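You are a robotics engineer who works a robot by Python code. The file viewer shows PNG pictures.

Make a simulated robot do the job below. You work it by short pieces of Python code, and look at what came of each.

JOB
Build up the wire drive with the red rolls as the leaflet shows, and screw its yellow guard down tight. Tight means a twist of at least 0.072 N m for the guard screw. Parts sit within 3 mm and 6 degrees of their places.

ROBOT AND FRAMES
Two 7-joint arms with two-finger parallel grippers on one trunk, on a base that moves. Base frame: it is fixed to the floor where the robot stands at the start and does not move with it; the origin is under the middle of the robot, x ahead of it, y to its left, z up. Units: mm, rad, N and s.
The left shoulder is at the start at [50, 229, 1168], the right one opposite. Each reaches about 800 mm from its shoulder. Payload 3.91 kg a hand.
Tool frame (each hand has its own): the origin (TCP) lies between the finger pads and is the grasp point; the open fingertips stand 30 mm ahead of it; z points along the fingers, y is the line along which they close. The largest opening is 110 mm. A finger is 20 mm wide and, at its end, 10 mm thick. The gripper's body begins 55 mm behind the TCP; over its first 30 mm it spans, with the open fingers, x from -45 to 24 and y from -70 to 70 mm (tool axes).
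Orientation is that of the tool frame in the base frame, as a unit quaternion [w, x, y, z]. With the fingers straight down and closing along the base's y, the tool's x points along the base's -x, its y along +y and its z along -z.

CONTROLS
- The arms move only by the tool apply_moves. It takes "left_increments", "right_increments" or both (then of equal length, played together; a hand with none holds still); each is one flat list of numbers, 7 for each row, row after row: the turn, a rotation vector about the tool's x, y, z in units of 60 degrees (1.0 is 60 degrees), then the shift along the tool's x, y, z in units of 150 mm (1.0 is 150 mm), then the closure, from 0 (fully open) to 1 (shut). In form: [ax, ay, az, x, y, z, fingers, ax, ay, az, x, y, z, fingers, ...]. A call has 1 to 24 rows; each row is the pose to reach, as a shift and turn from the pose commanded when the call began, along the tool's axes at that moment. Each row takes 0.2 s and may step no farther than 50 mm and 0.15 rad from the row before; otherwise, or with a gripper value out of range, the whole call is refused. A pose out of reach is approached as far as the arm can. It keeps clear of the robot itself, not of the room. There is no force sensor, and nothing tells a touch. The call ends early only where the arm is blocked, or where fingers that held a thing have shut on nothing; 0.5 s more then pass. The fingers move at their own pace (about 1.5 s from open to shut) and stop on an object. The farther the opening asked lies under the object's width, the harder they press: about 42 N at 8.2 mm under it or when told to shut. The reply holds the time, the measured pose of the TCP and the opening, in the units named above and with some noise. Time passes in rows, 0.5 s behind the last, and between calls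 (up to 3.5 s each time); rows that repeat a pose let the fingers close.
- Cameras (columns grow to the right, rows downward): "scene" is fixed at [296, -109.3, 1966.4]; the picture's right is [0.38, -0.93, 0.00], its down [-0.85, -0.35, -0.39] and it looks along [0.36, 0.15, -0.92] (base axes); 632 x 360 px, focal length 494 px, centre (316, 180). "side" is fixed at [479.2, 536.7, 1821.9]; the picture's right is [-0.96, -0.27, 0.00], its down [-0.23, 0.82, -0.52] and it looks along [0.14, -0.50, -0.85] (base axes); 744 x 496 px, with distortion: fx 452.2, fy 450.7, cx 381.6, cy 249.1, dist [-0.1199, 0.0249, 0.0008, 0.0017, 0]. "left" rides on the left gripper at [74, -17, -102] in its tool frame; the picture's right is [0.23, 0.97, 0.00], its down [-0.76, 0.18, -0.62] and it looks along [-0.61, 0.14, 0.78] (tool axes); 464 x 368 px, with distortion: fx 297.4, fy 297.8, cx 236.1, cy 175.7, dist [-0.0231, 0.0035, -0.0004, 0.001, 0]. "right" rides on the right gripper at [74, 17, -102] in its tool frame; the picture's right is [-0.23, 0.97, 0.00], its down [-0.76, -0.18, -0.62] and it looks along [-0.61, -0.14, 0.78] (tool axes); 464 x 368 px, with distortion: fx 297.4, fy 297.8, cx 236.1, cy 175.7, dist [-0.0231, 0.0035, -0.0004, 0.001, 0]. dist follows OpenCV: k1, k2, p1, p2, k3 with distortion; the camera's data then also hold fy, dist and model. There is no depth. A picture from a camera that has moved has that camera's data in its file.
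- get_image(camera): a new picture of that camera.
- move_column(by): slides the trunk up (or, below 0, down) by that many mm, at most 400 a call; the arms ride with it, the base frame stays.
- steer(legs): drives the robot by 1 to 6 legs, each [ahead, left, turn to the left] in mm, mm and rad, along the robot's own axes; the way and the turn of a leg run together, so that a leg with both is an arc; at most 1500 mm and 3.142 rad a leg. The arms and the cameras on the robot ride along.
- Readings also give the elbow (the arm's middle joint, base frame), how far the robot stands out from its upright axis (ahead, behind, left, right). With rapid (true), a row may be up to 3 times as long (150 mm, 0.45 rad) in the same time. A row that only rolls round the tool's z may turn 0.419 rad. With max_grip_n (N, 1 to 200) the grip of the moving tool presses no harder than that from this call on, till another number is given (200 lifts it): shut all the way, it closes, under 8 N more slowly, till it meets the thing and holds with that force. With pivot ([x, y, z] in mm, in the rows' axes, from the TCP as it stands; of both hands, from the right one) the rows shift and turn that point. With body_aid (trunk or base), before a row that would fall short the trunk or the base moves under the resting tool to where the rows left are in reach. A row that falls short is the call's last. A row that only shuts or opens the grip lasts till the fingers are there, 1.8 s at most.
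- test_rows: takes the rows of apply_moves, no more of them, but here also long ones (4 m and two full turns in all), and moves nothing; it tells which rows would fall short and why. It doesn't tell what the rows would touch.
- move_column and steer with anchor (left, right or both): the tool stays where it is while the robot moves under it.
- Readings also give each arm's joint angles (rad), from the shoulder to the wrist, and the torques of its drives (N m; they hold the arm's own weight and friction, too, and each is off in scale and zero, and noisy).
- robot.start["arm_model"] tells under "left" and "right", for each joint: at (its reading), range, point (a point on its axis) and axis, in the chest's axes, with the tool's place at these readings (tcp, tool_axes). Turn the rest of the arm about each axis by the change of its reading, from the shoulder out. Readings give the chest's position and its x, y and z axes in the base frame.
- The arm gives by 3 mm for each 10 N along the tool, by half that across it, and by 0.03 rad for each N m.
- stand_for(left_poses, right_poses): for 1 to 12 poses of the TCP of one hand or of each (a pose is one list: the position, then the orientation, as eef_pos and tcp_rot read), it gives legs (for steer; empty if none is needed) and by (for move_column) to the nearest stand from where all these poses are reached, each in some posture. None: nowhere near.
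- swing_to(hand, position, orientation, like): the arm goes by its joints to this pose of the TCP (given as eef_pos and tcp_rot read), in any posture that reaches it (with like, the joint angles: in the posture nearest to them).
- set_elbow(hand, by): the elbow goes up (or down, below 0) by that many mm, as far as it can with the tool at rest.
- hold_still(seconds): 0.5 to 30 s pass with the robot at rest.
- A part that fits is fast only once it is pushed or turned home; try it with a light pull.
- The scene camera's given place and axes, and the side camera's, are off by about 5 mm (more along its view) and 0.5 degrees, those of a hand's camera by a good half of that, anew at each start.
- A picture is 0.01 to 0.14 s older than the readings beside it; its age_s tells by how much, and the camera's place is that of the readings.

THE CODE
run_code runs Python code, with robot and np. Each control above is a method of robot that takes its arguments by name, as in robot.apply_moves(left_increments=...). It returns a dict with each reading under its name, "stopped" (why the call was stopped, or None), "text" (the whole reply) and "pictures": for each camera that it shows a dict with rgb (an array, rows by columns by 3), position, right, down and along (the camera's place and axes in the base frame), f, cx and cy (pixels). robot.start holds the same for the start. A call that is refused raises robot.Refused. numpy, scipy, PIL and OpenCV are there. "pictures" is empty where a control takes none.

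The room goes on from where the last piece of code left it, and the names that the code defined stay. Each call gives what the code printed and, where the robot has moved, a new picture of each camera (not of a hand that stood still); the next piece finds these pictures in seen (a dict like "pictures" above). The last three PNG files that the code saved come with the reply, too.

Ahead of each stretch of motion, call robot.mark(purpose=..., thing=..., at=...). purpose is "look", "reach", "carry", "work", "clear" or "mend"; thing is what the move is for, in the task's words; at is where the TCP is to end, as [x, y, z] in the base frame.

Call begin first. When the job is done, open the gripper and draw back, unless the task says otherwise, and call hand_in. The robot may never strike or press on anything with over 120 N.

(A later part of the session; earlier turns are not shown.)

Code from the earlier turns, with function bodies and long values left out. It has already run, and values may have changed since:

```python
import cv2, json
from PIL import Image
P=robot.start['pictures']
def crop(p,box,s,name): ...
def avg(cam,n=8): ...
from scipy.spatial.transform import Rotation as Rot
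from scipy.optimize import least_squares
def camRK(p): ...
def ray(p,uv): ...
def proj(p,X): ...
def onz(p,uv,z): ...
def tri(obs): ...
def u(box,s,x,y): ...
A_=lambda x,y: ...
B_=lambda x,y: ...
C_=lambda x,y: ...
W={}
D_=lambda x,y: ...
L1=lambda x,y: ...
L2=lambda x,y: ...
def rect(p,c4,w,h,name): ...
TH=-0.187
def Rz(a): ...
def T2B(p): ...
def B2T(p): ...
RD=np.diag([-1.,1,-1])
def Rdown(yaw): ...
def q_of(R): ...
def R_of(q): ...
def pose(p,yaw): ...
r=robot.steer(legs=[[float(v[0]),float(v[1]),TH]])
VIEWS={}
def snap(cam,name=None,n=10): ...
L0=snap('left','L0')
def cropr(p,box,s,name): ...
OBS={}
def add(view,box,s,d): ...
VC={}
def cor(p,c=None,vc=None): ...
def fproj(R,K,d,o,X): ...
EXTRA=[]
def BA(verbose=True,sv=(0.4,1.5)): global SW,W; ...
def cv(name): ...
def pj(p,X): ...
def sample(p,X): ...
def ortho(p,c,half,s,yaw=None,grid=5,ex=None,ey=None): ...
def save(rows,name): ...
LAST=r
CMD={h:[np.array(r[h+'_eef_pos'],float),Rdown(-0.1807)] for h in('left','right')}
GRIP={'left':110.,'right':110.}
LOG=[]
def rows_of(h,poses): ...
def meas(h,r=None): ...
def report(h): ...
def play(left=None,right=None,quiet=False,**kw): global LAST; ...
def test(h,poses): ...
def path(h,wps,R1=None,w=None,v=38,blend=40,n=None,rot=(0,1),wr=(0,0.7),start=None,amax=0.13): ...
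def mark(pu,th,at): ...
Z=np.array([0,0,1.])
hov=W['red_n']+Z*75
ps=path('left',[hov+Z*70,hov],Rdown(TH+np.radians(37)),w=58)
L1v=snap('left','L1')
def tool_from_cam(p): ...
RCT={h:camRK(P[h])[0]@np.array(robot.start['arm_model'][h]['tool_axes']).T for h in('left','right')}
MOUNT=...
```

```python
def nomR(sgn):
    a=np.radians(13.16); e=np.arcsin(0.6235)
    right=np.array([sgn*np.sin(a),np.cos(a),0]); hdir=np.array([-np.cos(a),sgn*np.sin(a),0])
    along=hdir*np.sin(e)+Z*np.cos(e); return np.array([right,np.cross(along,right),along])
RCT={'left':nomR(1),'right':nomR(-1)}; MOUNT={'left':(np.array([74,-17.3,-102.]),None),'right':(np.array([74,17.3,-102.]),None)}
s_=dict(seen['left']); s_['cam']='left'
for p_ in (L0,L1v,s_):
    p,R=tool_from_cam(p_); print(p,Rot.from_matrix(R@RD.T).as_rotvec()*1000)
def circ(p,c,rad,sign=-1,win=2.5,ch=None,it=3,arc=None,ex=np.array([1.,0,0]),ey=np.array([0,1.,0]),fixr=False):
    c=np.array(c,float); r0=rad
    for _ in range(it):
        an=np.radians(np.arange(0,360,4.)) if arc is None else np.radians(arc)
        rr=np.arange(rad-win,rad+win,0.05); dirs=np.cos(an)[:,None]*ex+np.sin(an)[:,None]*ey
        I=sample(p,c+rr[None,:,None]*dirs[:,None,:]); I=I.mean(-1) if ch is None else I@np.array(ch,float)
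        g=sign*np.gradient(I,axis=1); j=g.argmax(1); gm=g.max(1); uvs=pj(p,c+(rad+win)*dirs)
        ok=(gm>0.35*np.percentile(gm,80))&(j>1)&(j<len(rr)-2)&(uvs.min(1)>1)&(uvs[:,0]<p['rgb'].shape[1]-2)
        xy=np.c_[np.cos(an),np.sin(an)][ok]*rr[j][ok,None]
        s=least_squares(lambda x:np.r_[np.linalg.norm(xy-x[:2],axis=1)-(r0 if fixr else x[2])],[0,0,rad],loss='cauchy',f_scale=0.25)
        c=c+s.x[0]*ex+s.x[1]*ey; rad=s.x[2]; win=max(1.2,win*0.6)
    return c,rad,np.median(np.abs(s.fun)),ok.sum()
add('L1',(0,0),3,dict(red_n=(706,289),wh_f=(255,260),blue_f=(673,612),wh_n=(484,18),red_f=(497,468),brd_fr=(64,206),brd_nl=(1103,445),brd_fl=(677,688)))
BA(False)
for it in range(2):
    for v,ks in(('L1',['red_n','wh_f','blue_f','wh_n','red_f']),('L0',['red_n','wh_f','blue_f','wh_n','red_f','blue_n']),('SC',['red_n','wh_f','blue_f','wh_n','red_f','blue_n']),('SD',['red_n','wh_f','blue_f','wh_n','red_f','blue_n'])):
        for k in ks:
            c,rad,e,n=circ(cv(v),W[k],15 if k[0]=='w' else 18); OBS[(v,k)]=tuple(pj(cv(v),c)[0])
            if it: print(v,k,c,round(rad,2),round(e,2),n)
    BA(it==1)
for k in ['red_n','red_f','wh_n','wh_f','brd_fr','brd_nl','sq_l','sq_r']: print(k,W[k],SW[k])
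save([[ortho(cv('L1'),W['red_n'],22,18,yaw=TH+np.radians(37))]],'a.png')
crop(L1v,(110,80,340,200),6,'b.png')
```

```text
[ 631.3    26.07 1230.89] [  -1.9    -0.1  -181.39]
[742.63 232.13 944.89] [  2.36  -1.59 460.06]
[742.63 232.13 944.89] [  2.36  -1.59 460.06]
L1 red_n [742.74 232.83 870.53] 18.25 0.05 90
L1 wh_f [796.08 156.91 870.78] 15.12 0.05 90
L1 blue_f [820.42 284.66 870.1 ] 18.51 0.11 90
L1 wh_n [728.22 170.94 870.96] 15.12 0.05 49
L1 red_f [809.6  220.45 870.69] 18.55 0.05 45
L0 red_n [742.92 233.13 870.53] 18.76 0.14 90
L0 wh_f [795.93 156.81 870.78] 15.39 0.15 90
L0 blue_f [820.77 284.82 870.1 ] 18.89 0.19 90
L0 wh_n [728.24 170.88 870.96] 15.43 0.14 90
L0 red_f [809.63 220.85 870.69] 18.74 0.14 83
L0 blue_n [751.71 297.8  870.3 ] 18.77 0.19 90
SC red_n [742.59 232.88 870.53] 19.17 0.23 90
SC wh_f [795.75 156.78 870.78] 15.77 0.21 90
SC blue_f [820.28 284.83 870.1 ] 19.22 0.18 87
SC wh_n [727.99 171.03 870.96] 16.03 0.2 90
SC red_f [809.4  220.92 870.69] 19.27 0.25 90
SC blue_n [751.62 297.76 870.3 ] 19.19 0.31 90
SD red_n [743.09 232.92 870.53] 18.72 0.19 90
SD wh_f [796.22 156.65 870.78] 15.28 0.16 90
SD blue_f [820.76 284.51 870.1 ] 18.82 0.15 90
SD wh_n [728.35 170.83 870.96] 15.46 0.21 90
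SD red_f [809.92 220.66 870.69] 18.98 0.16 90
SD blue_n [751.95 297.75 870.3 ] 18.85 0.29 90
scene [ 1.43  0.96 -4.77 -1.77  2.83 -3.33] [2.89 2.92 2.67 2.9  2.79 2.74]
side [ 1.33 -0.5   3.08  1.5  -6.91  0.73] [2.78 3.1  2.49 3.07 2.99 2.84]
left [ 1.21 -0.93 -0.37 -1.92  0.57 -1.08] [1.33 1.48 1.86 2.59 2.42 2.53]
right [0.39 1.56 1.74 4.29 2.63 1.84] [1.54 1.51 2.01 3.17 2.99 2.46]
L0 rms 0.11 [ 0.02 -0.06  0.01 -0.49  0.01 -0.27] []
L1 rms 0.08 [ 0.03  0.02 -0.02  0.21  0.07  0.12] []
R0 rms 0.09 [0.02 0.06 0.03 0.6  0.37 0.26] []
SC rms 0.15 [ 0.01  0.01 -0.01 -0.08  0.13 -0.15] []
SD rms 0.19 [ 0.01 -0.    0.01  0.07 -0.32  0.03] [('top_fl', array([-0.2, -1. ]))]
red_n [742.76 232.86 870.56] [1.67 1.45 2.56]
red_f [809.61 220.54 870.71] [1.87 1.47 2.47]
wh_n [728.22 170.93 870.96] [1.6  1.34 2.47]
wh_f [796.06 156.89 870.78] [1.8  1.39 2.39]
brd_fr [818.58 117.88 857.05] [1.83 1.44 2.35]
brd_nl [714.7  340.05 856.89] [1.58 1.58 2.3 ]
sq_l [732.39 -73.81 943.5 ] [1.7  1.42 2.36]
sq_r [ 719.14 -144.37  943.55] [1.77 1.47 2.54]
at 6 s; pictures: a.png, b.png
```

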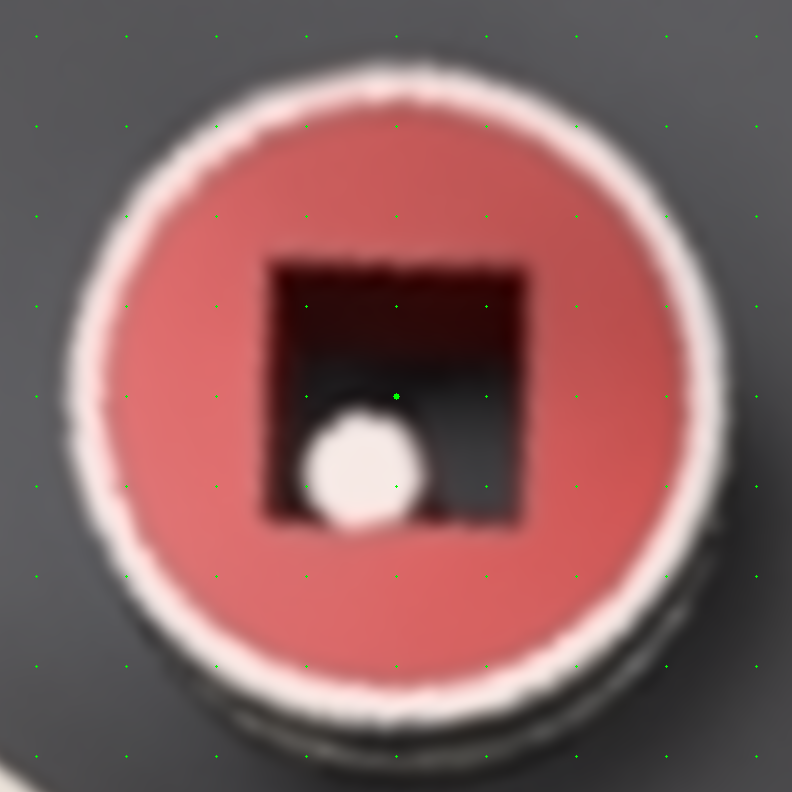

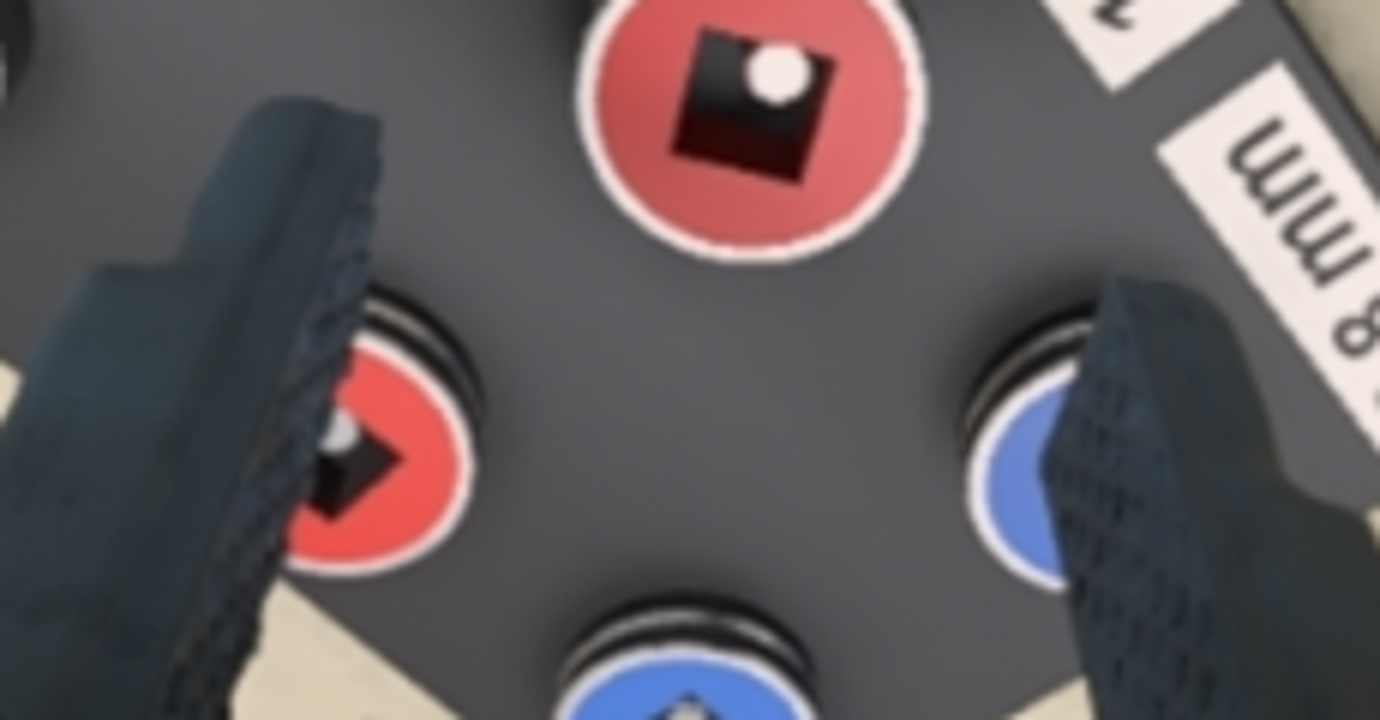

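```python
def toolcam(h,p=None,c=None):
    q=dict(p if p is not None else P[h]); q['cam']=h; q['position']=MOUNT[h][0]; q['right'],q['down'],q['along']=RCT[h]; return cor(q,c)
tc=toolcam('left')
for xy in((380,120),(1110,277),(1040,462)):
    print(onz(tc,u((110,80),6,*xy),30))
PL=P['left'];PR=P['right']
im=[np.array(Image.fromarray(np.asarray(p['rgb'])).crop(b).resize((640,640),Image.BICUBIC)) for p,b in((PL,(70,70,134,134)),(PL,(310,125,374,189)),(PR,(85,120,149,184)),(PR,(330,70,394,134)))]
save([im[:2],im[2:]],'a.png')
```

```text
[ 11.15 -32.03  30.  ]
[10.95 28.57 30.  ]
[-8.17 28.9  30.  ]
at 6 s; pictures: a.png
```

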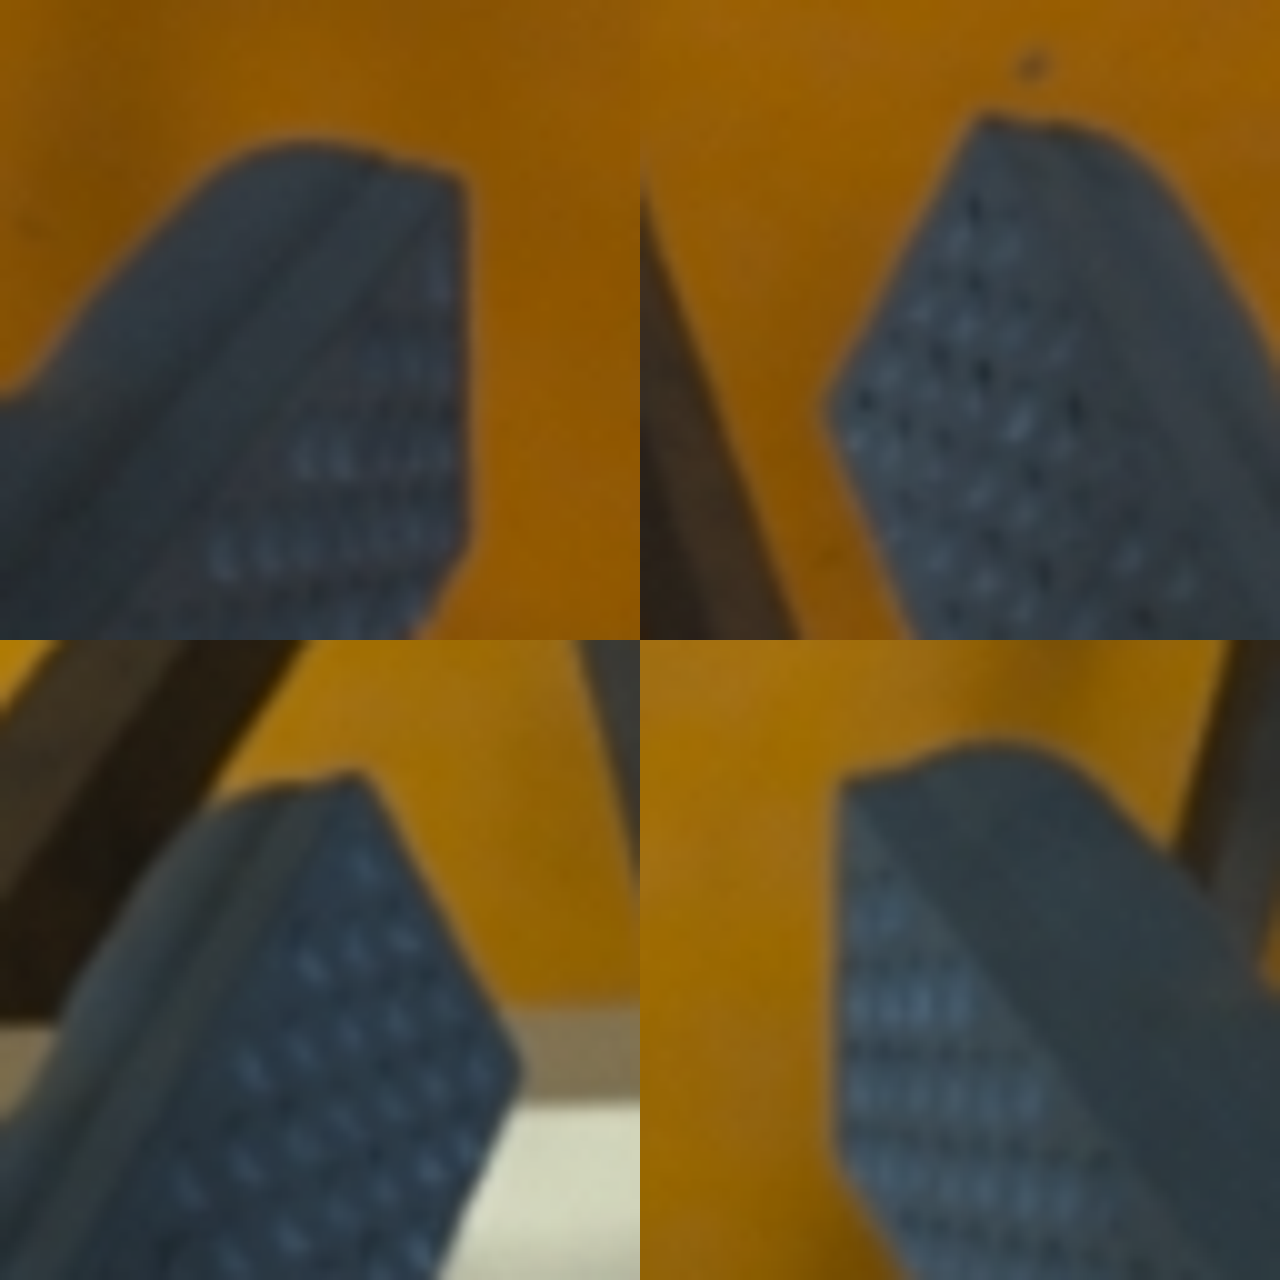

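```python
FO=[('left',109.8,1,-1,u((70,70),10,466,178)),('left',109.8,-1,-1,u((70,70),10,473,545)),('left',109.8,1,1,u((310,125),10,340,110)),('left',109.8,-1,1,u((310,125),10,180,410)),
('right',109.8,1,-1,u((85,120),10,362,128)),('right',109.8,-1,-1,u((85,120),10,527,432)),('right',109.8,1,1,u((330,70),10,198,138)),('right',109.8,-1,1,u((330,70),10,192,520)),
('left',57.9,1,-1,u((110,80),6,380,120)),('left',57.9,1,1,u((110,80),6,1110,277)),('left',57.9,-1,1,u((110,80),6,1040,462))]
for h,w,sx,sy,uv in FO: print(h,w,onz(toolcam(h),uv,30))
def fres(C,a,g):
    return np.concatenate([(pj(toolcam(h,c=C[h]),[sx*a,sy*(w/2+g),30])[0]-uv)/0.5 for h,w,sx,sy,uv in FO])
s=least_squares(lambda x:np.r_[fres({'left':x[:6],'right':x[6:12]},x[12],x[13]),x[:12]/np.array([2,2,3,3,3,3]*2)],np.r_[np.zeros(12),10,0]); print(s.x,s.fun)
```

```text
left 109.8 [ 11.3  -58.16  30.  ]
left 109.8 [ -8.13 -58.11  30.  ]
left 109.8 [11.31 54.99 30.  ]
left 109.8 [-8.31 54.85 30.  ]
right 109.8 [  9.64 -58.41  30.  ]
right 109.8 [-10.12 -58.42  30.  ]
right 109.8 [ 9.56 55.13 30.  ]
right 109.8 [-10.38  54.87  30.  ]
left 57.9 [ 11.15 -32.03  30.  ]
left 57.9 [10.95 28.57 30.  ]
left 57.9 [-8.17 28.9  30.  ]
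[ 2.34  0.04  1.47  0.23 -0.23 -0.3   1.38  1.36  2.69  0.6  -0.87  1.87  9.72  1.31] [ 0.14  0.12 -0.1   0.39 -0.6   0.31 -0.07  0.05  0.21  0.35 -0.16  0.12 -0.45  0.5   0.52 -0.9   0.07 -0.43  1.25 -0.72 -0.63  0.34  1.17  0.02
  0.49  0.08 -0.08 -0.1   0.69  0.68  0.9   0.2  -0.29  0.62]
at 6 s; pictures: none, as the robot has not moved
```

```python
FX={h:np.array([[sx*9.75,sy*(w/2+1.15),30] for hh,w,sx,sy,uv in FO if hh==h]) for h in('left','right')}
FU={h:np.array([uv for hh,w,sx,sy,uv in FO if hh==h]) for h in('left','right')}
_,KH,DH=camRK(L0)
def fextra(C,X):
    return np.concatenate([((fproj(Rot.from_rotvec(C[h][3:]/1000).as_matrix()@RCT[h],KH,DH,MOUNT[h][0]+RCT[h].T@C[h][:3],FX[h])-FU[h])/1.0).ravel() for h in FX])
EXTRA[:]=[fextra]
BA(sv=(0.6,1.5))
for k in ['red_n','red_f','wh_n','wh_f','brd_fr','brd_nl','brd_fl','sq_l','sq_r','base_nl','base_nr']: print(k,W[k],SW[k])
# side of the roll: heights on its near wall
p=cv('L1'); d=np.array(p['position'])-W['red_n']; d[2]=0; d/=np.linalg.norm(d)
save([[ortho(p,W['red_n']+18*d,20,18,ex=Z,ey=np.cross(d,Z),grid=2)]],'a.png')
```

```text
scene [ 1.18  0.47 -3.8  -2.36  3.85 -2.97] [2.71 2.88 2.26 2.79 2.64 2.33]
side [ 0.83  0.1   2.53  2.84 -5.84  1.21] [2.76 3.05 2.39 2.95 2.84 2.45]
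left [ 2.16  0.46  1.83 -3.21 -1.07 -1.55] [0.41 0.42 0.54 2.47 2.22 1.92]
right [1.68 0.73 3.02 4.55 0.9  1.67] [0.53 0.51 0.59 2.92 2.72 1.94]
L0 rms 0.12 [ 0.12 -0.33 -0.18 -1.06 -0.28 -0.37] []
L1 rms 0.08 [-0.12  0.02  0.    0.22  0.3   0.11] []
R0 rms 0.09 [0.15 0.25 0.13 0.8  0.17 0.09] []
SC rms 0.15 [ 0.03  0.01 -0.02 -0.11  0.18 -0.14] []
SD rms 0.19 [ 0.02  0.    0.01  0.13 -0.27  0.06] [('top_fl', array([-0.2, -1. ]))]
red_n [743.9 235.2 869.3] [0.87 0.84 1.72]
red_f [810.85 222.89 869.34] [1.11 0.8  1.57]
wh_n [729.39 173.17 869.6 ] [0.75 0.64 1.59]
wh_f [797.32 159.14 869.4 ] [0.99 0.68 1.47]
brd_fr [819.82 120.11 855.67] [1.02 0.73 1.41]
brd_nl [715.69 342.45 855.83] [0.81 1.1  1.37]
brd_fl [856.42 315.38 856.15] [1.17 1.09 1.52]
sq_l [733.76 -71.87 941.96] [0.86 0.66 1.34]
sq_r [ 720.55 -142.53  941.86] [0.96 0.74 1.6 ]
base_nl [708.97  11.73 852.38] [1.01 0.75 2.2 ]
base_nr [ 665.79 -212.04  853.27] [0.97 0.93 1.84]
at 6 s; pictures: a.png
```

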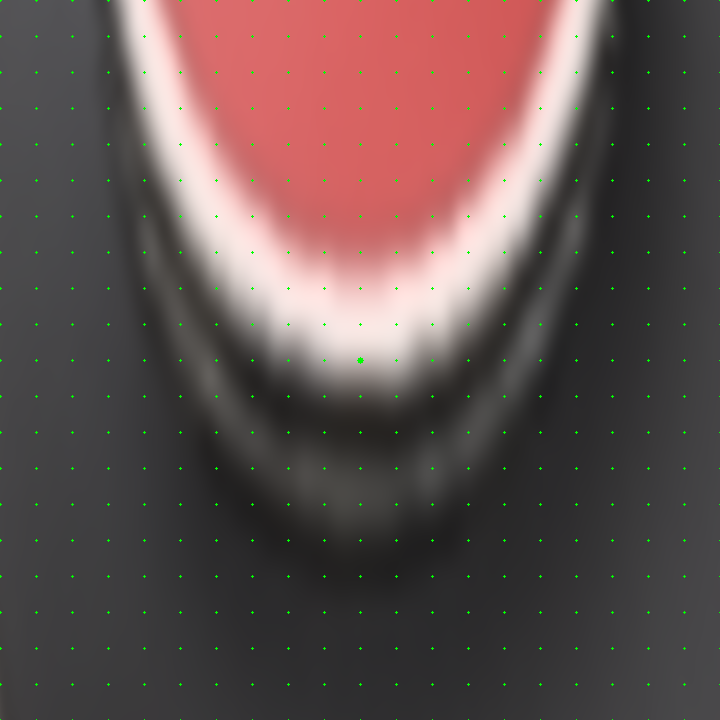

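```python
OFF={'left':np.array([0.5,0.3,-2.0]),'right':np.zeros(3)}
g=np.r_[W['red_n'][:2],888.7]; Rg=Rdown(TH+np.radians(36))
mark('reach','first red roll',g)
ps=path('left',[g-OFF['left']],Rg,v=22)
ps+=[(ps[-1][0],Rg,0)]
play(left=ps,max_grip_n=25)
p=snap('left','L2'); print(tool_from_cam(p)[0]); crop(p,(100,40,380,250),4.5,'a.png')
```

```text
left t 8.4 tcp [744.1 236.6 890.3] T [-71.16 344.37 890.3 ] err [ 0.7  1.7 -0.4] rot err mrad [-4.34  1.08  2.53] w 35.8 
   q [1.484, 1.428, -1.798, 2.168, -1.761, 1.318, -1.749] tau [5.38, 1.57, 5.22, 0.63, 0.1, -0.07, -0.01]
[744.39 235.19 891.42]
at 8 s; pictures: scene, left, side, a.png
```

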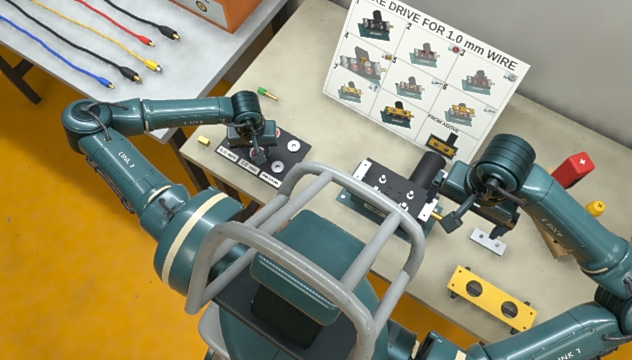

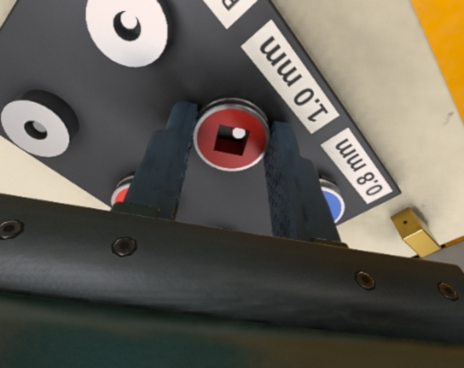

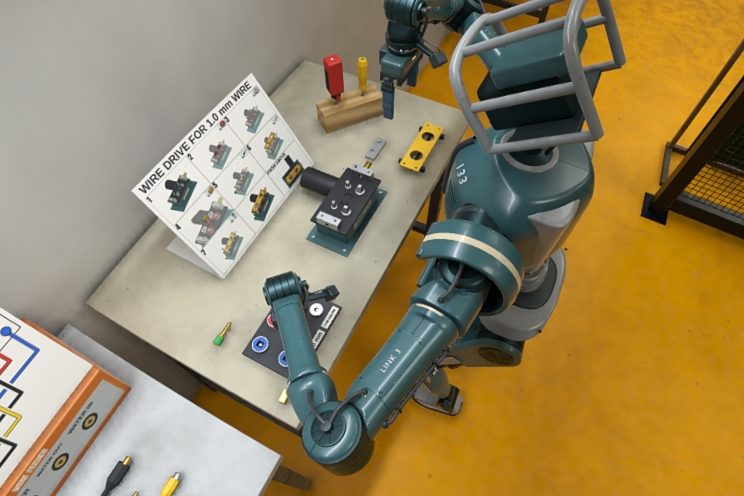

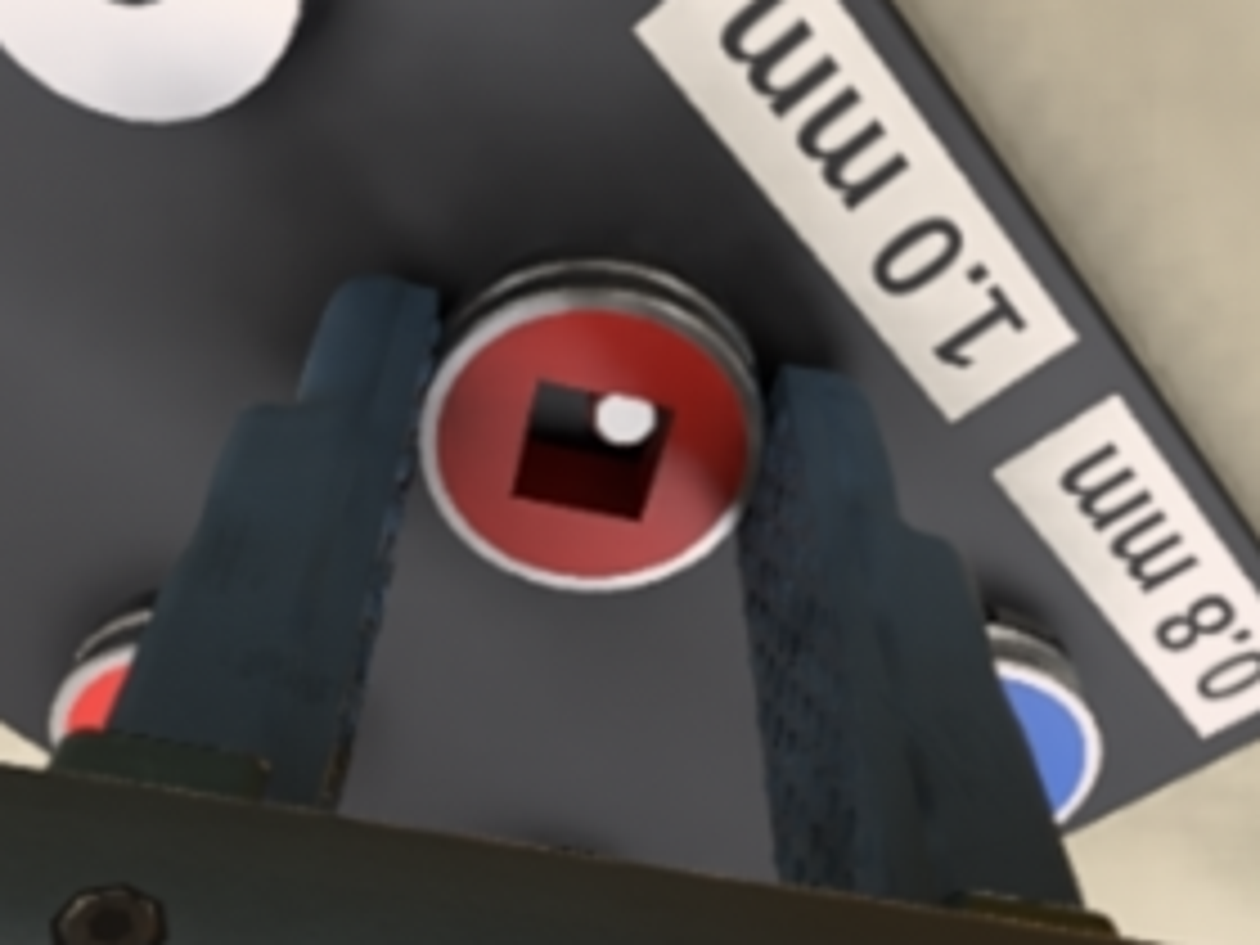

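```python
def obs_circ(v,ks,rad=None,show=True,**kw):
    for k in ks:
        c,r_,e,n=circ(cv(v),W[k],rad or (15 if k[0]=='w' else 18),**kw); OBS[(v,k)]=tuple(pj(cv(v),c)[0])
        if show: print(v,k,c,c-W[k],round(r_,2),round(e,2),n)
obs_circ('L2',['wh_n','wh_f'])
BA(sv=(0.6,2.0))
def inhand_circle(h,p,z,rad,**kw):
    tc=toolcam(h,p); return circ(tc,[0,0,z],rad,**kw)
for z in(18,20,22): print(inhand_circle('left',VIEWS['L2'],z,16,ch=[1,-1,0],win=3))
print(circ(cv('L1'),W['red_n'],16,ch=[1,-1,0]))
for k in ['red_n','red_f','wh_n','wh_f','brd_fr','brd_nl','brd_fl','sq_l','sq_r']: print(k,W[k],SW[k])
save([[ortho(toolcam('left',VIEWS['L2']),[0,0,20],22,18,ex=np.array([-1.,0,0]),ey=np.array([0,1.,0]))]],'a.png')
```

```text
L2 wh_n [730.24 173.62 869.6 ] [0.85 0.45 0.  ] 15.25 0.05 60
L2 wh_f [799.   159.29 869.4 ] [1.68 0.15 0.  ] 15.29 0.05 78
scene [ 1.34  0.69 -3.83 -2.79  3.94 -3.16] [2.72 2.89 2.17 2.98 2.86 2.64]
side [ 0.9   0.04  2.66  2.86 -5.28  0.67] [2.77 3.06 2.26 3.14 3.04 2.7 ]
left [ 2.11  0.27  1.78 -1.92 -1.34 -1.7 ] [0.42 0.43 0.54 2.52 2.31 2.01]
right [1.6  0.76 3.02 4.34 0.42 1.23] [0.54 0.51 0.59 2.99 2.81 2.06]
L0 rms 0.12 [ 0.12 -0.23 -0.21 -1.39 -0.46 -0.69] []
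L1 rms 0.08 [-0.1   0.34 -0.06  0.95  0.71  0.37] []
L2 rms 0.06 [-0.04 -0.44  0.05 -0.73 -0.27 -0.23] []
R0 rms 0.09 [ 0.22  0.23  0.13  1.32  0.05 -0.04] []
SC rms 0.15 [ 0.03  0.02 -0.02 -0.23  0.32 -0.26] []
SD rms 0.19 [ 0.02  0.    0.01  0.23 -0.43  0.05] [('top_fl', array([-0.2, -1. ]))]
(array([ 1.35, -0.37, 18.  ]), np.float64(16.065462117103102), np.float64(0.045321669356729544), np.int64(90))
(array([ 0.15, -0.13, 20.  ]), np.float64(16.337062265645702), np.float64(0.04706569785190595), np.int64(90))
(array([-1.06,  0.12, 22.  ]), np.float64(16.606405347448252), np.float64(0.04926943460892552), np.int64(90))
(array([744.23, 235.43, 869.72]), np.float64(16.446300667796518), np.float64(0.05130438128128745), np.int64(90))
red_n [744.21 235.38 869.72] [0.79 0.7  1.67]
red_f [811.11 223.08 869.85] [1.05 0.66 1.51]
wh_n [729.74 173.4  869.72] [0.68 0.51 1.49]
wh_f [797.34 159.39 870.36] [0.87 0.55 1.16]
brd_fr [820.12 120.35 856.06] [0.95 0.63 1.34]
brd_nl [716.04 342.64 856.27] [0.72 0.95 1.32]
brd_fl [856.66 315.51 856.86] [1.11 0.94 1.45]
sq_l [733.99 -71.66 942.1 ] [0.83 0.65 1.3 ]
sq_r [ 720.78 -142.32  941.94] [0.94 0.74 1.56]
at 8 s; pictures: a.png
```

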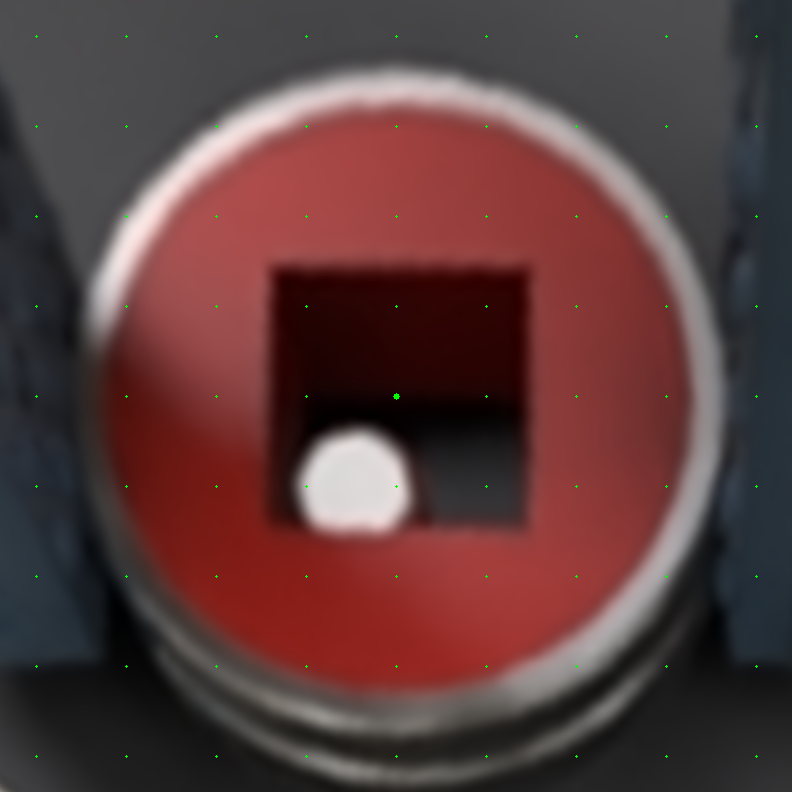

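```python
def yaw_drive():
    d=(W['hole_fl']-W['hole_nr']); a1=np.arctan2(d[1],d[0])-np.arctan2(170,36)
    out=[a1]
    for a,b in(('sq_l','sq_r'),('pin_l','pin_r'),('bolt_nl','bolt_nr'),('base_nl','base_nr'),('top_nl','top_nr')):
        d=W[a]-W[b]; out.append(np.arctan2(d[1],d[0])-np.pi/2)
    return np.array(out)*1000
print(yaw_drive()); YD=-0.189
OFF['left']=np.array([0.6,0.7,-1.0])
p0=CMD['left'][0]; hv=np.r_[W['sq_r'][:2],989]
pl=path('left',[np.r_[p0[:2],1015],np.r_[hv[:2]-OFF['left'][:2],1020],hv-OFF['left']],Rdown(YD),blend=70)
gw=T2B([-87,-285,1020])
pr=path('right',[T2B([-87,-285,1130]),gw],Rdown(TH-np.pi/2),w=85,n=len(pl)-1,blend=80)
print(len(pl)); test('left',pl); test('right',pr)
mark('carry','first red roll',hv)
play(left=pl,right=pr)
p=snap('left','L3'); print(tool_from_cam(p)[0]); crop(p,(0,0,464,280),3,'a.png')
p=snap('right','R1'); print(tool_from_cam(p)[0]); crop(p,(0,0,464,280),3,'b.png')
```

```text
[-188.51 -184.83 -183.2  -188.59 -190.63 -185.04]
18
every row is in reach
every row is in reach
left t 12.4 tcp [ 717.5 -142.7  989.6] T [-26.78 -33.26 989.6 ] err [-2.68  0.32 -0.4 ] rot err mrad [-0.19 -1.99 -1.38] w 35.8 
   q [1.66, 0.194, -1.623, 1.761, -1.494, 1.518, -1.587] tau [10.87, 0.22, 6.63, -0.47, 0.02, -0.02, -0.02]
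right t 12.4 tcp [ 610.9 -379.2 1018.4] T [ -87.56 -285.45 1018.4 ] err [-0.63 -0.34 -1.6 ] rot err mrad [-1.01  4.36 -2.77] w 84.8 
   q [1.812, 1.332, -1.669, 2.337, -1.433, 1.632, -0.557] tau [7.29, -1.43, 5.18, -0.95, 0.02, -0.06, -0.03]
[ 718.45 -143.71  989.89]
[ 610.25 -380.45 1017.69]
at 12 s; pictures: scene, right, left, side, a.png, b.png
```

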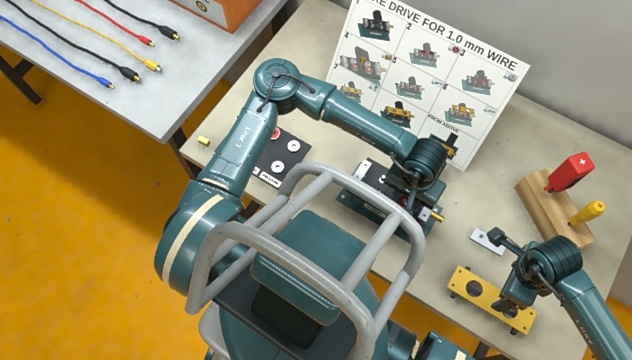

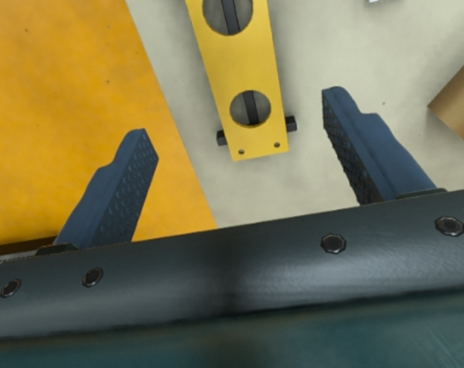

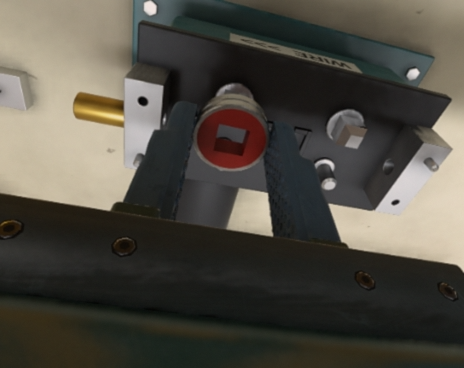

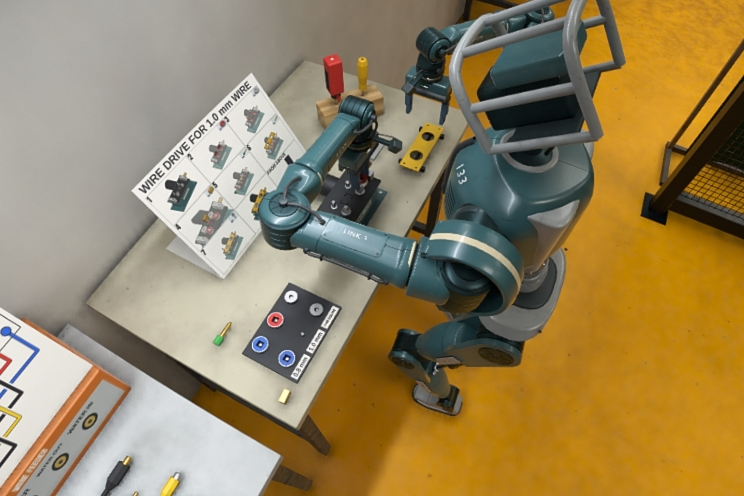

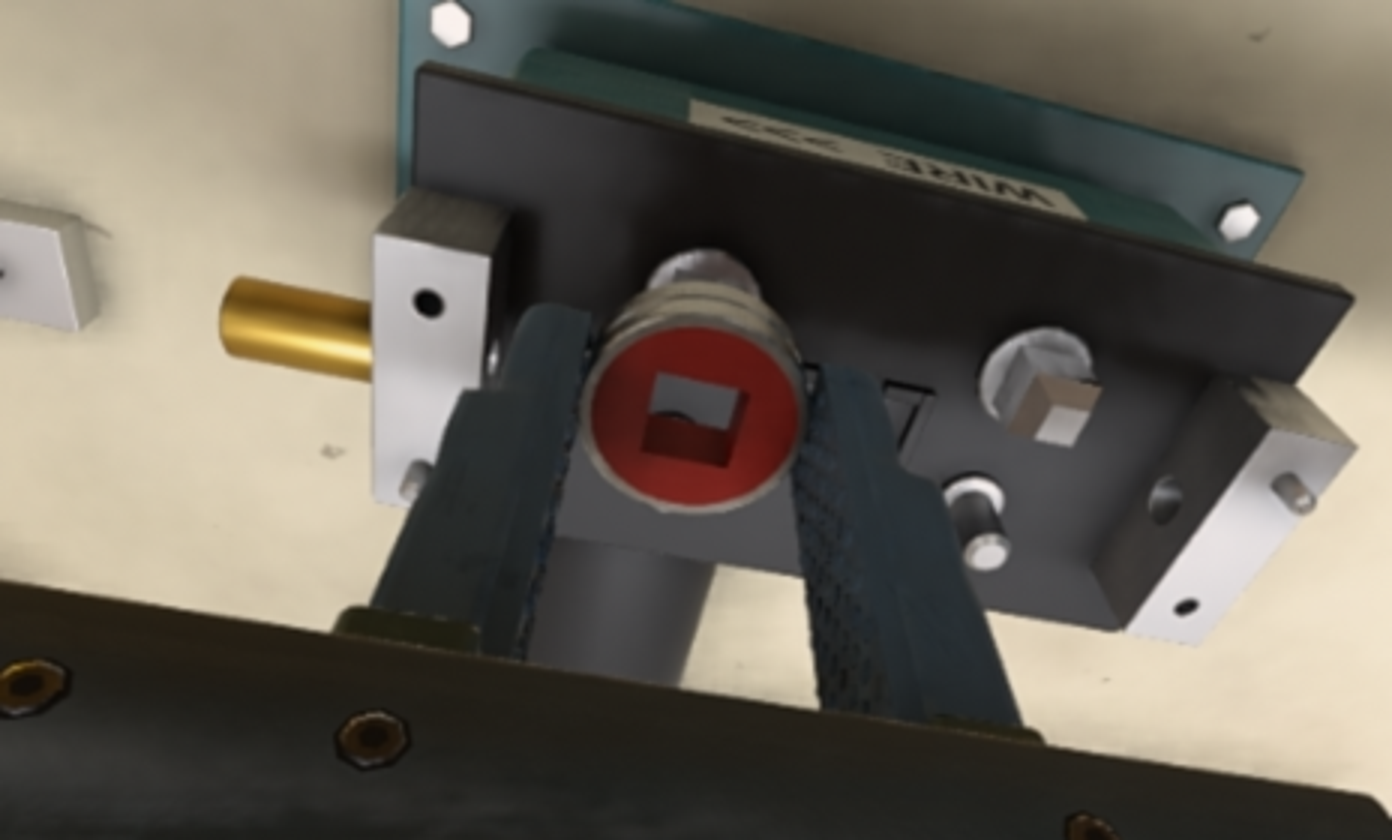

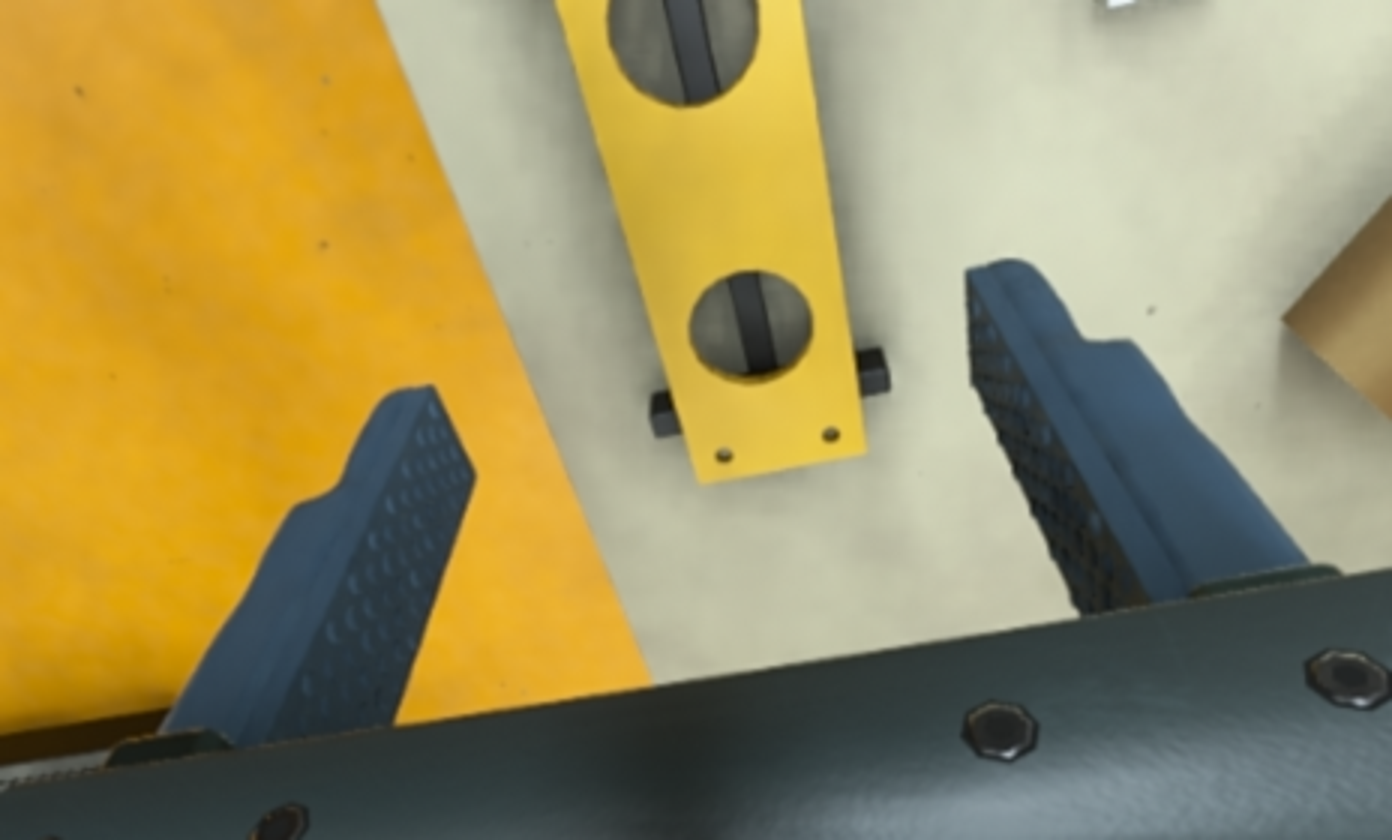

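```python
add('L3',(0,0),3,dict(bolt_nr=(451,24),bolt_nl=(1239,220),hole_nr=(428,303),hole_fl=(1186,607),sq_l=(1062,426),pin_l=(987,552),top_nl=(1355,300),top_nr=(417,69),base_nl=(1304,174)))
add('R1',(0,0),3,dict(g_nr=(724,456),g_fr=(831,435)))
W['win_l']=T2B([-87,-257,874]);W['win_r']=T2B([-87,-338,874])
BA(False,sv=(0.6,2))
def blob(v,k,rad,dark=True):
    c,r_,e,n=circ(cv(v),W[k],rad,sign=1 if dark else -1,win=min(1.8,rad*0.8)); OBS[(v,k)]=tuple(pj(cv(v),c)[0]); print(v,k,c-W[k],round(r_,2),round(e,2),n)
for v in('L3','L0','R0'):
    for k in('hole_nr','hole_fl'): blob(v,k,2.3)
for v in('R1','R0','SC','SD'): obs_circ(v,['win_l','win_r'],rad=18,sign=1,ch=[1,0,0],win=5)
for k in('g_nr','g_fr','g_nl','g_fl'): blob('R0',k,2.5)
BA(sv=(0.6,2))
for k in ['sq_l','sq_r','pin_l','pin_r','hole_nr','hole_fl','top_nl','top_nr','win_l','win_r','g_nr','g_fr','g_nl','g_fl']: print(k,W[k],B2T(W[k]),SW[k])
print(yaw_drive())
def edgepts(p,c,rad,ex,ey,sign=-1,win=2,ch=(1,-1,0)):
    an=np.radians(np.arange(0,360,3.)); rr=np.arange(rad-win,rad+win,0.03); dirs=np.cos(an)[:,None]*ex+np.sin(an)[:,None]*ey
    I=sample(p,c+rr[None,:,None]*dirs[:,None,:])@np.array(ch,float); g=sign*np.gradient(I,axis=1)
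    return c+rr[g.argmax(1),None]*dirs
def circle3d(p,c,rad,**kw):
    ex,ey=np.eye(3)[:2]; X=edgepts(p,np.array(c),rad,ex,ey,**kw); o=p['position']; V=X-o
    def f(x):
        n=np.array([x[3],x[4],1]); t=((x[:3]-o)@n)/(V@n); return np.linalg.norm(o+V*t[:,None]-x[:3],axis=1)-rad
    s=least_squares(f,np.r_[c,0,0],loss='cauchy',f_scale=0.2); return s.x[:3],np.degrees(s.x[3:]),np.median(np.abs(s.fun))
for v in('L2','L3'): print(v,circle3d(toolcam('left',VIEWS[v]),[0,0,20.7],16.4))
def tortho(h,v,c,half=22,s=18,**kw): return ortho(toolcam(h,VIEWS[v]),c,half,s,ex=np.array([-1.,0,0]),ey=np.array([0,1.,0]),**kw)
save([[tortho('left','L3',[0,0,20.7],22,15),ortho(cv('L3'),W['sq_l'],22,15,yaw=YD)]],'a.png')
def vtool(v):
    p=cv(v); h=p['cam']; t=toolcam(h); Rc=camRK(p)[0]; Rt=Rc.T@camRK(t)[0]; return p['position']-Rt@t['position'],Rt
pt,Rt=vtool('L3'); print(pt,Rot.from_matrix(Rt@RD.T).as_rotvec()*1000, Rt.T@(W['sq_r']-pt))
```

```text
L3 hole_nr [0.15 0.14 0.  ] 2.61 0.0 90
L3 hole_fl [0.1  0.14 0.  ] 2.49 0.1 90
L0 hole_nr [0.05 0.35 0.  ] 2.1 0.14 90
L0 hole_fl [0.16 0.   0.  ] 2.02 0.1 90
R0 hole_nr [ 0.31 -0.06  0.  ] 2.28 0.05 90
R0 hole_fl [0.11 0.   0.  ] 2.21 0.15 90
R1 win_l [ 618.82 -348.74  874.  ] [2.08 2.61 0.  ] 18.56 0.05 52
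R1 win_r [ 603.27 -429.99  874.  ] [1.59 0.94 0.  ] 18.53 0.06 90
R0 win_l [ 618.61 -347.71  874.  ] [1.87 3.64 0.  ] 18.45 0.15 90
R0 win_r [ 603.11 -429.7   874.  ] [1.43 1.23 0.  ] 18.41 0.11 90
SC win_l [ 617.74 -348.23  874.  ] [1.01 3.11 0.  ] 18.18 0.15 90
SC win_r [ 602.1  -430.24  874.  ] [0.42 0.7  0.  ] 18.27 0.13 90
SD win_l [ 617.86 -346.24  874.  ] [1.12 5.1  0.  ] 18.29 0.16 84
SD win_r [ 602.3  -427.94  874.  ] [0.62 3.   0.  ] 17.95 0.14 88
R0 g_nr [ 0.23 -0.2   0.  ] 2.68 0.1 90
R0 g_fr [ 0.24 -0.19  0.  ] 2.67 0.05 90
R0 g_nl [0.3  0.04 0.  ] 2.53 0.05 90
R0 g_fl [ 0.11 -0.01  0.  ] 2.52 0.15 90
scene [ 1.42  0.24 -3.28 -2.4   4.18 -4.2 ] [2.63 2.86 1.66 2.95 2.8  2.37]
side [ 0.72 -1.26  3.32  4.01 -5.58  0.34] [2.66 2.97 2.09 3.06 2.9  2.55]
left [ 2.28  0.22  1.79 -1.56 -0.48 -1.89] [0.39 0.4  0.52 2.31 2.11 1.64]
right [ 1.44  0.7   3.    4.72 -0.43  0.09] [0.51 0.48 0.55 2.63 2.54 1.87]
L0 rms 0.17 [ 0.28 -0.27 -0.26 -1.9  -0.76 -1.36] []
L1 rms 0.08 [-0.08  0.35 -0.19  1.02  0.68  0.15] []
L2 rms 0.05 [-0.09 -0.42  0.   -0.71 -0.15 -0.18] []
L3 rms 0.15 [ 0.27  0.07  0.29  0.66 -0.21  0.58] []
R0 rms 0.09 [ 0.05 -0.11  0.22  0.28  0.44 -0.3 ] []
R1 rms 0.06 [ 0.22  0.31 -0.1   1.07 -0.7  -0.24] []
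SC rms 0.17 [ 0.03  0.01 -0.02 -0.2   0.34 -0.34] []
SD rms 0.20 [ 0.02 -0.03  0.02  0.33 -0.46  0.03] [('top_fl', array([-0.2, -1. ]))]
sq_l [733.76 -71.55 942.06] [-24.03  39.67 942.06] [0.58 0.47 0.93]
sq_r [ 720.38 -142.15  941.89] [-24.06 -32.18 941.89] [0.73 0.53 1.42]
pin_l [767.12 -78.4  941.26] [ 10.01  39.15 941.26] [0.66 0.47 0.95]
pin_r [ 753.94 -148.89  942.4 ] [ 10.17 -32.56 942.4 ] [0.82 0.55 1.42]
hole_nr [ 711.96 -190.5   944.4 ] [-23.34 -81.26 944.4 ] [0.63 0.52 1.17]
hole_fl [778.9  -30.66 944.44] [ 12.72  88.24 944.44] [0.64 0.5  0.9 ]
top_nl [714.5   -9.19 920.11] [-54.56  97.36 920.11] [0.55 0.52 0.93]
top_nr [ 679.67 -193.79  919.15] [-54.45 -90.49 919.15] [0.55 0.53 1.29]
win_l [ 618.69 -349.07  870.59] [ -85.51 -254.4   870.59] [0.6  0.7  1.65]
win_r [ 602.97 -431.35  870.9 ] [ -85.65 -338.17  870.9 ] [0.69 1.11 1.86]
g_nr [ 577.43 -469.82  871.8 ] [-103.6  -380.72  871.8 ] [0.75 1.21 1.73]
g_fr [ 612.74 -476.58  871.51] [ -67.64 -380.79  871.51] [0.74 1.37 1.94]
g_nl [ 609.13 -303.07  871.77] [-103.45 -210.98  871.77] [0.66 0.86 2.1 ]
g_fl [ 644.45 -309.49  872.32] [ -67.55 -210.73  872.32] [0.74 0.91 2.2 ]
[-187.95 -187.36 -184.8  -185.37 -189.44 -186.45]
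L2 (array([-0.19,  0.01, 20.58]), array([-0.17, -0.26]), np.float64(0.03238177539712339))
L3 (array([-0.26, -0.  , 20.58]), array([-0.3 ,  0.08]), np.float64(0.03524881414478109))
[ 718.75 -143.4   989.75] [  -0.39   -1.87 -189.2 ] [-1.28  1.55 47.86]
at 12 s; pictures: a.png
```

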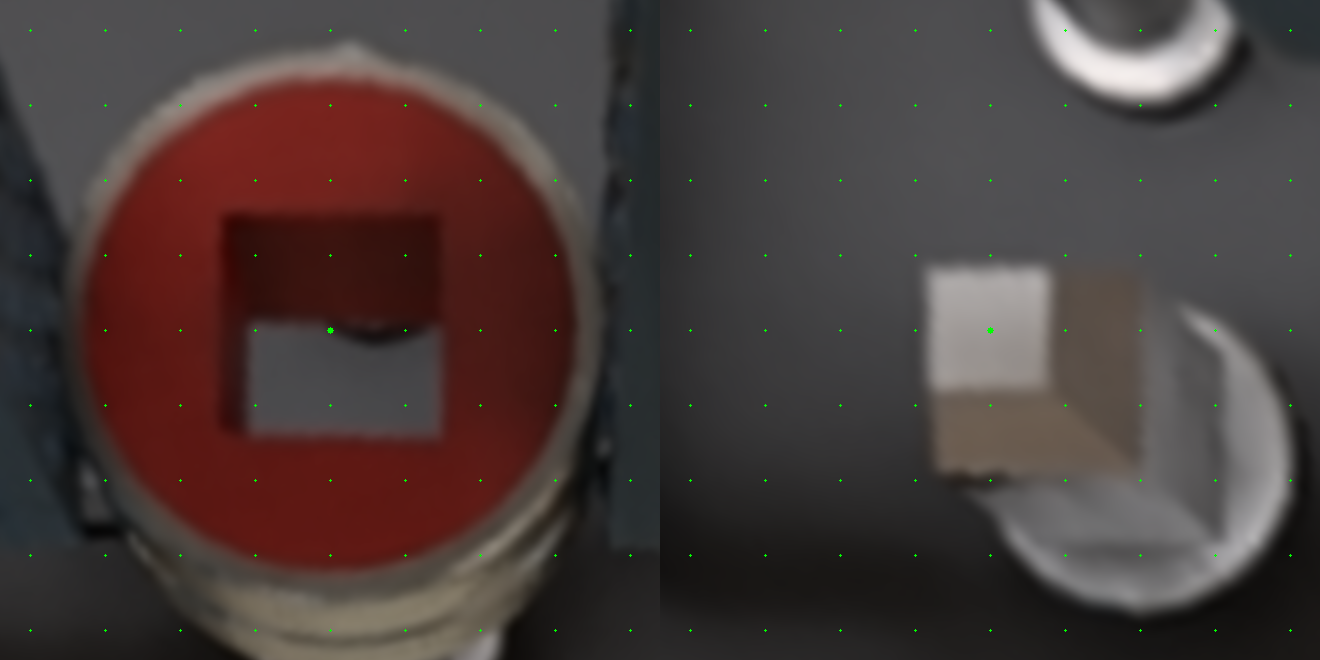

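```python
YD=-0.188
for z in(922,924,926):
    c,r_,e,n=circ(cv('L3'),np.r_[W['sq_l'][:2],z],11.5,arc=np.arange(170,330,3.)); print(z,c-W['sq_l'],r_,e,n)
    c,r_,e,n=circ(cv('L3'),np.r_[W['pin_l'][:2],z],8,arc=np.arange(130,330,3.)); print(z,c-W['pin_l'],r_,e,n)
def vmove(h,v,goal):
    return CMD[h][0]+np.array(goal)-vtool(v)[0]
```

```text
922 [  0.75   0.8  -20.06] 11.718590474980346 0.051024733139232836 54
922 [  0.56   0.84 -19.26] 6.915734818440188 0.05547041831869581 47
924 [ -0.33  -0.06 -18.06] 11.585676899027389 0.050339209493256654 54
924 [ -0.96   0.05 -17.26] 6.787811055984315 0.05263300144612426 48
926 [ -1.42  -0.94 -16.06] 11.433893352350278 0.050838048880742726 54
926 [ -2.4   -0.74 -15.26] 6.731737487493559 0.05591880684588535 47
at 12 s; pictures: none, as the robot has not moved
```

```python
goal=np.r_[W['sq_r'][:2]+[-0.25,0],955.3]; c=vmove('left','L3',goal)
mark('carry','first red roll',goal)
ps=path('left',[np.r_[c[:2],c[2]+23],c],Rdown(YD),v=8,blend=4)
play(left=ps)
p=snap('left','L4'); print(tool_from_cam(p)[0]); crop(p,(0,0,464,280),3,'a.png')
print(circle3d(toolcam('left',p),[0,0,20.7],16.4))
```

```text
left t 14.1 tcp [ 720.8 -139.6  957.3] T [-24.12 -29.6  957.3 ] err [-0.77  2.17  1.75] rot err mrad [-2.37 -3.8  -2.38] w 35.8 
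   q [1.606, 0.194, -1.672, 1.759, -1.559, 1.47, -1.588] tau [9.64, 0.09, 5.6, -0.61, -0.02, -0.1, -0.06]
[ 721.47 -141.76  956.64]
(array([-0.32,  0.04, 20.69]), array([-0.28,  0.16]), np.float64(0.03220327166680015))
at 14 s; pictures: scene, left, side, a.png
```

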